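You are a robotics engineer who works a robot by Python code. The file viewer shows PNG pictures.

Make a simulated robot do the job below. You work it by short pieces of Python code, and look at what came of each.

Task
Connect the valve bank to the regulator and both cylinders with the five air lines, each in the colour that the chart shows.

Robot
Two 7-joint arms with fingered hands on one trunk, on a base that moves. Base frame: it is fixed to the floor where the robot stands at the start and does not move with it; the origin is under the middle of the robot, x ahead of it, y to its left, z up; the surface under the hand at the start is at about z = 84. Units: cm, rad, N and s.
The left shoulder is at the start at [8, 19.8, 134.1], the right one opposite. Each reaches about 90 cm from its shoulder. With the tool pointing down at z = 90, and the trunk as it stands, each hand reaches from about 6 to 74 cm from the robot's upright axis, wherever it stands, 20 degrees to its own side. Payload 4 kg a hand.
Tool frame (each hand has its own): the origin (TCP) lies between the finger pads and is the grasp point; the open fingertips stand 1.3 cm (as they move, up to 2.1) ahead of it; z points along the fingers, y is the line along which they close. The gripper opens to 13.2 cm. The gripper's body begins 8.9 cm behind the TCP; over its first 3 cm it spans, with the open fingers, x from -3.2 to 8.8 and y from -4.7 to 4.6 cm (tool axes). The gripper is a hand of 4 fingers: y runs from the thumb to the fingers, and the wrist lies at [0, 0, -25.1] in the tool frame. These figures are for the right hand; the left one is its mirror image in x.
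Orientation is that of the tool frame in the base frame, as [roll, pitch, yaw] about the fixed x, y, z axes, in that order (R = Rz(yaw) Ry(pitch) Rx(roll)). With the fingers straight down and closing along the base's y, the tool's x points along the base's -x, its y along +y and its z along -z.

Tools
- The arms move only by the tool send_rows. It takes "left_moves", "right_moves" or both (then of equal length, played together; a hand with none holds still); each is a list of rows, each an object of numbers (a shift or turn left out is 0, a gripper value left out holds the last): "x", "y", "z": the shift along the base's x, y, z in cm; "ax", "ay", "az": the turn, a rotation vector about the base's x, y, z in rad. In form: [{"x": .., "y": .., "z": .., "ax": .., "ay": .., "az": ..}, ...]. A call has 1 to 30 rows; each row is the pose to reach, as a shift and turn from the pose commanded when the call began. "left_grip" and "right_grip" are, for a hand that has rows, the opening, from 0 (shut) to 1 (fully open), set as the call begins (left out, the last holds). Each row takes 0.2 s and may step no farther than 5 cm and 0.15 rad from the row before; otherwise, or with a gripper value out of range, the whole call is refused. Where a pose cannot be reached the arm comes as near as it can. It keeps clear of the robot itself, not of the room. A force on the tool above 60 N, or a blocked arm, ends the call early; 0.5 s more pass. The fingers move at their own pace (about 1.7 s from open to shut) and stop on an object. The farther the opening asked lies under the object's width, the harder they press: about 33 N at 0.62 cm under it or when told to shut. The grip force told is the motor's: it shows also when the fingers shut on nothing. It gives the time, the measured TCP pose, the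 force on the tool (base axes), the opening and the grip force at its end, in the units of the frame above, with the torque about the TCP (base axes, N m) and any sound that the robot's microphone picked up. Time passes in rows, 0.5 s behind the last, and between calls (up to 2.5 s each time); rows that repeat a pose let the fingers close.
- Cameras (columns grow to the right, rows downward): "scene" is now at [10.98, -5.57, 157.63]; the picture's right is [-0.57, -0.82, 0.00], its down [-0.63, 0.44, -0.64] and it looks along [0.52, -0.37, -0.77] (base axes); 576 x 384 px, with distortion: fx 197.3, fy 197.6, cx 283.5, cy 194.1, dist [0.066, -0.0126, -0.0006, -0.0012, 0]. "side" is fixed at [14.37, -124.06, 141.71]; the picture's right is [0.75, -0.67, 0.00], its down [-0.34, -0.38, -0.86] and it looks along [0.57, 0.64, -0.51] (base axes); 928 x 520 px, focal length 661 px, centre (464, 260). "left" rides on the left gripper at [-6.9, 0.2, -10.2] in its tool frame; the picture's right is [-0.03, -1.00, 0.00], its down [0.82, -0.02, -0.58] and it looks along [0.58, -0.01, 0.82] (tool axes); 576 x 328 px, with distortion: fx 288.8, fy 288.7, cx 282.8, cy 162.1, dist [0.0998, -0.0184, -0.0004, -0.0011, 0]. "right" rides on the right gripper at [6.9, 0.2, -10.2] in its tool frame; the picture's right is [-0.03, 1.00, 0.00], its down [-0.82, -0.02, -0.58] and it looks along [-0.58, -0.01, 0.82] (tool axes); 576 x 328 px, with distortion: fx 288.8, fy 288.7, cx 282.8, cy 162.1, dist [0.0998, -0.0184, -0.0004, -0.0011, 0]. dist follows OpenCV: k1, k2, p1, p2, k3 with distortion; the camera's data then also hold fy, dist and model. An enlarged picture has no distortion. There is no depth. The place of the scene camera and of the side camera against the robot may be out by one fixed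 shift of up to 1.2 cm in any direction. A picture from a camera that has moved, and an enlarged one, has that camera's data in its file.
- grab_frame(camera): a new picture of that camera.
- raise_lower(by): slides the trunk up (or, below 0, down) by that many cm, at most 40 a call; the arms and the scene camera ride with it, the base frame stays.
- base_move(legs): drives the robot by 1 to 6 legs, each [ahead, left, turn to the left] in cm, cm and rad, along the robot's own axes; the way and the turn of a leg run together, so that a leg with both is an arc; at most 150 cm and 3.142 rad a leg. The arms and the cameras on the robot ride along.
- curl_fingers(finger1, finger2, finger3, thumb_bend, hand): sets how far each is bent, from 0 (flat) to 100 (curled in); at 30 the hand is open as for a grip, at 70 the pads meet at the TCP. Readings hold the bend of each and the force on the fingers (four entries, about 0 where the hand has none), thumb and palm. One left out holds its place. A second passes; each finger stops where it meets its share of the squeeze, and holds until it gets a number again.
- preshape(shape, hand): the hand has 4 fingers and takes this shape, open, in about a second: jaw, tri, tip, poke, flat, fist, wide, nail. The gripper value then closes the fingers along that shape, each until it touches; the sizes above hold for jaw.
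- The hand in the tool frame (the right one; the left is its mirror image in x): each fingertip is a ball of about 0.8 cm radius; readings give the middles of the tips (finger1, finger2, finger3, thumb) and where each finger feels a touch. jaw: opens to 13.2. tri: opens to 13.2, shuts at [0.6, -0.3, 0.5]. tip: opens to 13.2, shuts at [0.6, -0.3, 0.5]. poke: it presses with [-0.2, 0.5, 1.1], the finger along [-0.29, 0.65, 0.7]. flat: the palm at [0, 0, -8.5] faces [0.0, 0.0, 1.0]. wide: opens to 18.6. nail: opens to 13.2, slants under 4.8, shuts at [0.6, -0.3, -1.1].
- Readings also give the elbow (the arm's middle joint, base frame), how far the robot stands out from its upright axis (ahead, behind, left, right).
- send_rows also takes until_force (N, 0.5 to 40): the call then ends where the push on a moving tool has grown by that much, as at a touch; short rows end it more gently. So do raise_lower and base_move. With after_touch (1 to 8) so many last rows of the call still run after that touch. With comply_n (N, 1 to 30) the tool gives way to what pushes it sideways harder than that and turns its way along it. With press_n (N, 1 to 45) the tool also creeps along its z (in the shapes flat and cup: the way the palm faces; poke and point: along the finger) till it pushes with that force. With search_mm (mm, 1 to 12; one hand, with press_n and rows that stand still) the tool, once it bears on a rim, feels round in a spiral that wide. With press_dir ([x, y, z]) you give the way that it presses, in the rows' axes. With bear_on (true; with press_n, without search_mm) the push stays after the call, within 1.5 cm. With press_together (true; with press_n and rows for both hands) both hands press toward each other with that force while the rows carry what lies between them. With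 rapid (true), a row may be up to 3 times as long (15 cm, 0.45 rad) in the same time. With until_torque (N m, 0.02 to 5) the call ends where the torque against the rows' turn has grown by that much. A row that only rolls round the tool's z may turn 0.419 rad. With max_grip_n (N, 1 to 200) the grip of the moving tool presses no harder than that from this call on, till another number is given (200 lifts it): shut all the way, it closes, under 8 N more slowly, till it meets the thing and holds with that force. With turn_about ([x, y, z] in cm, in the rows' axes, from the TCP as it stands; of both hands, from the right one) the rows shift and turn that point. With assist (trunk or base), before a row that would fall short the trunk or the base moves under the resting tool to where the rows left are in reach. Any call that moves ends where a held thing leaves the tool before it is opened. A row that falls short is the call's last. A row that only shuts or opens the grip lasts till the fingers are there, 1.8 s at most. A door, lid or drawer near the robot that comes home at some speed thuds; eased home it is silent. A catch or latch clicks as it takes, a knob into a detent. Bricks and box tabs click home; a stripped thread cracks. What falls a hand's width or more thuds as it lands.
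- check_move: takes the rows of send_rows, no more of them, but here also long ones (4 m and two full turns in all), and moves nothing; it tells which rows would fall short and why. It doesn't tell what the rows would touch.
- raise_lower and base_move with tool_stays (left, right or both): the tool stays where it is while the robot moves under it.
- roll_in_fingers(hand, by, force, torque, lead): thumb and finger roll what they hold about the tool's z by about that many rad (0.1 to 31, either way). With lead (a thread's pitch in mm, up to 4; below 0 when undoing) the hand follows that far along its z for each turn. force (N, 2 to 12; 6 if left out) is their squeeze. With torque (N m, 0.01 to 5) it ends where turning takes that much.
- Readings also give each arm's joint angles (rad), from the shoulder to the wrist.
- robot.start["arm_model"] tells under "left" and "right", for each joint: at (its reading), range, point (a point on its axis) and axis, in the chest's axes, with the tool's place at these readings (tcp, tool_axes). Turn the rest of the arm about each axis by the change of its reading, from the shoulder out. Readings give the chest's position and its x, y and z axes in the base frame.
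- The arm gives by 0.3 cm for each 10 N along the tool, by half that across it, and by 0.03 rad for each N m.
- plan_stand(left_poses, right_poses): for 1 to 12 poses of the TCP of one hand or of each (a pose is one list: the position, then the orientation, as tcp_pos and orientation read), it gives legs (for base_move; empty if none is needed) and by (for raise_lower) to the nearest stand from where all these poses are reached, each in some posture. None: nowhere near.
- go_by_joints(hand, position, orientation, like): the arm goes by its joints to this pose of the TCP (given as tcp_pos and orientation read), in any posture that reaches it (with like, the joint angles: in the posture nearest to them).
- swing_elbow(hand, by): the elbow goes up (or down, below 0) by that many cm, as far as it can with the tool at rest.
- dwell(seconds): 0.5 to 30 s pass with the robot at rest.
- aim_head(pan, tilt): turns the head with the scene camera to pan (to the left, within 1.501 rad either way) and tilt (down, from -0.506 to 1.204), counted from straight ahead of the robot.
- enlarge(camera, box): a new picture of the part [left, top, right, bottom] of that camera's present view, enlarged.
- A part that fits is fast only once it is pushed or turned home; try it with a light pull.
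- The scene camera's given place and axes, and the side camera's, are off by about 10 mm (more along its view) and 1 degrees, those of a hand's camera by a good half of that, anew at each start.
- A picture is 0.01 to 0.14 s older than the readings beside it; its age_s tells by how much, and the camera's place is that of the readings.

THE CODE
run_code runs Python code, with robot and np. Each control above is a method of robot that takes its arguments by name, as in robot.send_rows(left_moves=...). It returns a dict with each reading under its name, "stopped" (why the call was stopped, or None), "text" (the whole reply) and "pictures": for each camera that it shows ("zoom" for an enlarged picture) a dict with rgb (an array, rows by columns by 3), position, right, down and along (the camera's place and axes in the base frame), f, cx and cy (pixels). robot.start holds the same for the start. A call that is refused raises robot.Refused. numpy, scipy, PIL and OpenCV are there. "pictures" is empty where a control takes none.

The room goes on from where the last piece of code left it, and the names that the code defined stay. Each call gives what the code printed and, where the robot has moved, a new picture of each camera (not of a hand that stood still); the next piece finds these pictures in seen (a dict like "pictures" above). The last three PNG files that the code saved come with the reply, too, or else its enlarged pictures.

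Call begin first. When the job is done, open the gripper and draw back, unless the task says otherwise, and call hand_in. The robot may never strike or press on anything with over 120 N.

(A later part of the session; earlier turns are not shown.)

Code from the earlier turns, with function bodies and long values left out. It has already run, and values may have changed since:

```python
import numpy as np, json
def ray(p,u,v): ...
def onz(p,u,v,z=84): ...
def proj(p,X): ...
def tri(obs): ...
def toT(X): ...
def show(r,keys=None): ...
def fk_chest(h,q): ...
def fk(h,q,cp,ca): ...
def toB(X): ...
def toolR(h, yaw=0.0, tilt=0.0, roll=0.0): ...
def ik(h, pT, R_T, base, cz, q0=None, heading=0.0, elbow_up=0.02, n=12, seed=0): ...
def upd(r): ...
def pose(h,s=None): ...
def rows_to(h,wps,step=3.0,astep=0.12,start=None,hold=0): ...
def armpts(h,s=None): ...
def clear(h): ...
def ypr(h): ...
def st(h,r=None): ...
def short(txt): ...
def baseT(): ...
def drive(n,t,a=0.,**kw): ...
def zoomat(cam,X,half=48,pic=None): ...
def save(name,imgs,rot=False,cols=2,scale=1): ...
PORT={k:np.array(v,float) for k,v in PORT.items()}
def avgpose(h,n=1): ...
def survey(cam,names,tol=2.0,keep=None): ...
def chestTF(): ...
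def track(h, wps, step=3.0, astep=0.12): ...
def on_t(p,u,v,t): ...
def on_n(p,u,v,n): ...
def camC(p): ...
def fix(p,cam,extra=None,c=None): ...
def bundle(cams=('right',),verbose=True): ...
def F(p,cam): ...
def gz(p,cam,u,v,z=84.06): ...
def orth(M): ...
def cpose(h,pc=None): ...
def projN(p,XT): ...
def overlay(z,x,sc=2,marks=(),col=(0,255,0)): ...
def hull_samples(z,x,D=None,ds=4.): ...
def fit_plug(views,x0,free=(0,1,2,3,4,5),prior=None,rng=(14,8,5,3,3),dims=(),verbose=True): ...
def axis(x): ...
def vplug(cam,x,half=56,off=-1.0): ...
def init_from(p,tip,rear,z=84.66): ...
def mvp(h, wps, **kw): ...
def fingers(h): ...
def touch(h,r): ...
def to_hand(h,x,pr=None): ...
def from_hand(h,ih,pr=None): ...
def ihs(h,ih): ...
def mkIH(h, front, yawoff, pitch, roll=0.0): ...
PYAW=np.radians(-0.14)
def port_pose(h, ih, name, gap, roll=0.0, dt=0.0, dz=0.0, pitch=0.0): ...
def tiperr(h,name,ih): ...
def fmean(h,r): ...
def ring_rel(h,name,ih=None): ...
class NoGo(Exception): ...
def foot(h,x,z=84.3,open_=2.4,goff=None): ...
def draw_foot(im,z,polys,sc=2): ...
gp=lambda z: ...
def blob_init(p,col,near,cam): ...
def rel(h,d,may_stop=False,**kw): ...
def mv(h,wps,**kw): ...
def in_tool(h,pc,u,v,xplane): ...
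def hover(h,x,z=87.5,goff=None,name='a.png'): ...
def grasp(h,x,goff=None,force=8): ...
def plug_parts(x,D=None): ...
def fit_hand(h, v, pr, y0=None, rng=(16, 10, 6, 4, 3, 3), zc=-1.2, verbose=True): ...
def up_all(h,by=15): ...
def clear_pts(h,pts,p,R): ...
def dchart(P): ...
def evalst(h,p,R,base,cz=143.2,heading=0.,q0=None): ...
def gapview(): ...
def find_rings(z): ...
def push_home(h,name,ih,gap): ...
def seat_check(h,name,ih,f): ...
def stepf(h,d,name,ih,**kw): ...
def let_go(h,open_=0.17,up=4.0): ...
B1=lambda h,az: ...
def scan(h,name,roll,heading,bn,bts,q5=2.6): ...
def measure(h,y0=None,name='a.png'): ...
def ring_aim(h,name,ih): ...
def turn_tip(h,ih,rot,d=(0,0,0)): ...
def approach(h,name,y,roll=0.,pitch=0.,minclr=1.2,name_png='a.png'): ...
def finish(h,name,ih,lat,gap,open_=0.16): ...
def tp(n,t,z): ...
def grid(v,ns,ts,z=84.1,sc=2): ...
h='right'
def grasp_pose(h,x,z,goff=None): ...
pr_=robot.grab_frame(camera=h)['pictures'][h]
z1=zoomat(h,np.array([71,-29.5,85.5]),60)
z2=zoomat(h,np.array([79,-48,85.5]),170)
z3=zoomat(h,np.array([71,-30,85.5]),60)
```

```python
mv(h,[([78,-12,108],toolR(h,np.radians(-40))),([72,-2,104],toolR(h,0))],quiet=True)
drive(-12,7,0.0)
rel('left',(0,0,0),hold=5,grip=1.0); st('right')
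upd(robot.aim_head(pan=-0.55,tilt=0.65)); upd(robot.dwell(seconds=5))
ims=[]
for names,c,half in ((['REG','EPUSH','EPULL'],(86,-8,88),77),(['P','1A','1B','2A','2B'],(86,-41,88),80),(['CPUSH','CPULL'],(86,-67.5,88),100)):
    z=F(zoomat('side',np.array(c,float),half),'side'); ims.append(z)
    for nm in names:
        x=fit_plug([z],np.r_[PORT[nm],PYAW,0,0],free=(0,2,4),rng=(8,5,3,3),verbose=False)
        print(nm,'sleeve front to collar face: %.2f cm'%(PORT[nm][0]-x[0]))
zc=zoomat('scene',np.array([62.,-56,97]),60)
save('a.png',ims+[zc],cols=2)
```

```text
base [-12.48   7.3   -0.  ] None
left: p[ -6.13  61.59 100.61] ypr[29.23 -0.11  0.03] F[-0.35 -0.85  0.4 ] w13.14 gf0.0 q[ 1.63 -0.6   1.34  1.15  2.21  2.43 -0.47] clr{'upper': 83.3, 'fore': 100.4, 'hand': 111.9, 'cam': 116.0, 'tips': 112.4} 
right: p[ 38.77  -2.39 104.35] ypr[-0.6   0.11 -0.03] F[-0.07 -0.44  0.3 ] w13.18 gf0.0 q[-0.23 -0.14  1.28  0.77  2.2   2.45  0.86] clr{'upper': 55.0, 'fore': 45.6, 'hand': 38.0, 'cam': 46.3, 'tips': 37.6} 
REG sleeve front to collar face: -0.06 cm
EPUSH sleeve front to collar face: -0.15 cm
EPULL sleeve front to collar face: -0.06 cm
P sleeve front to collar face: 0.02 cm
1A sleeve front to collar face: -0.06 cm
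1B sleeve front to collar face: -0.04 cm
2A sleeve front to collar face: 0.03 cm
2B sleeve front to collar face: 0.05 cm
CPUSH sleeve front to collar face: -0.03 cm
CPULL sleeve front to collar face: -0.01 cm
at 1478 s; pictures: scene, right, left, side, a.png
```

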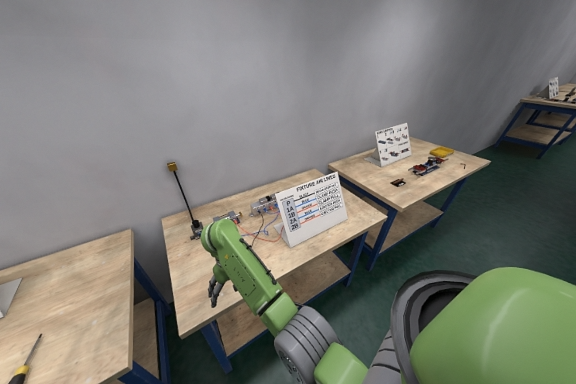

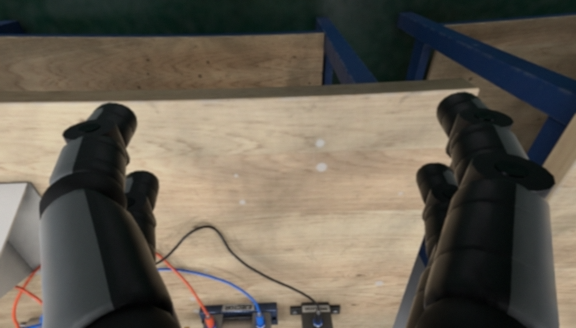

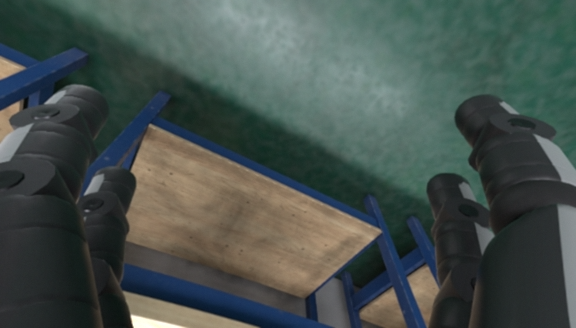

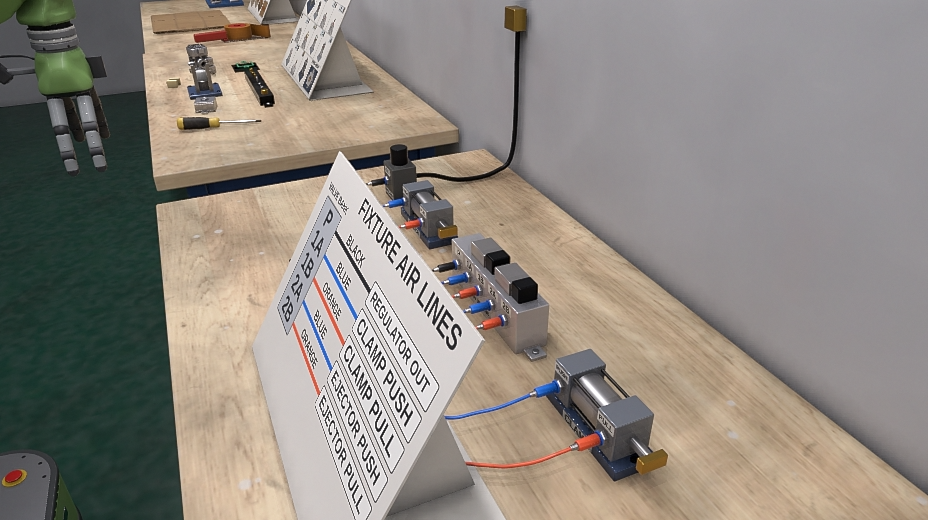

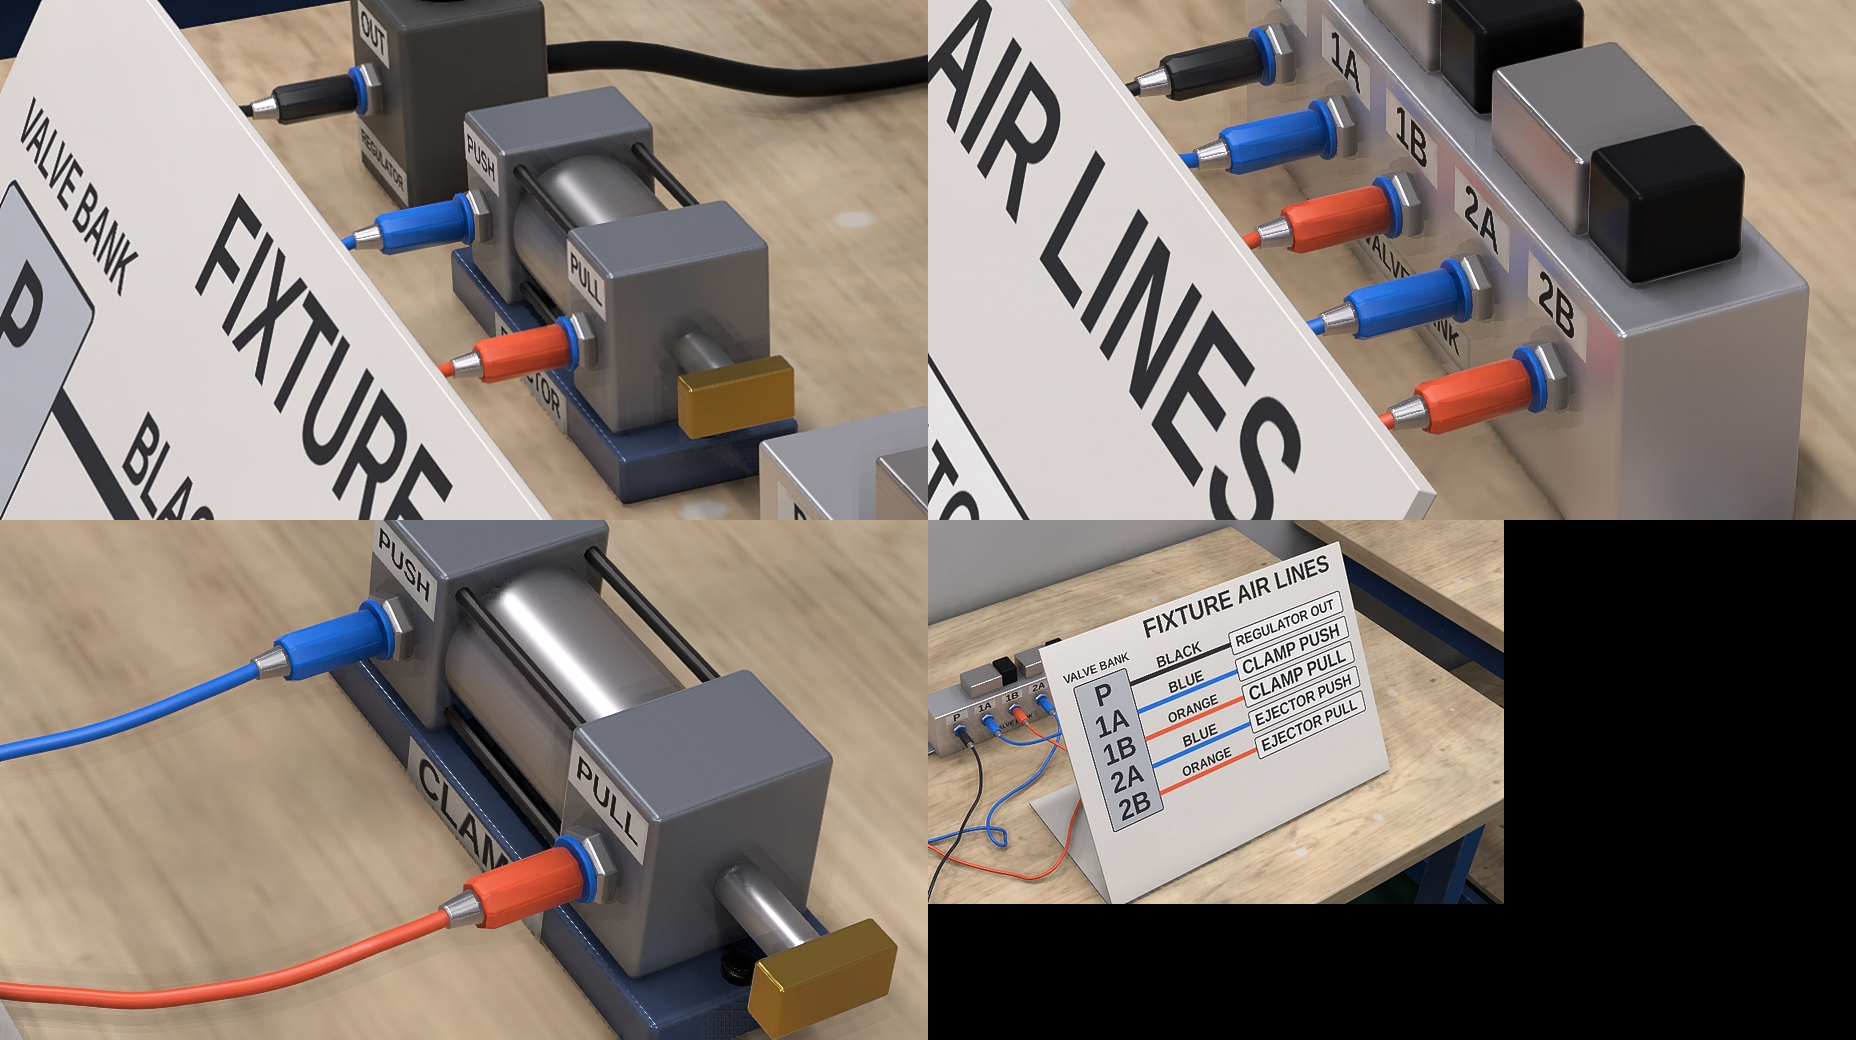

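Request:
hand_in()

```text
Handed in.
```

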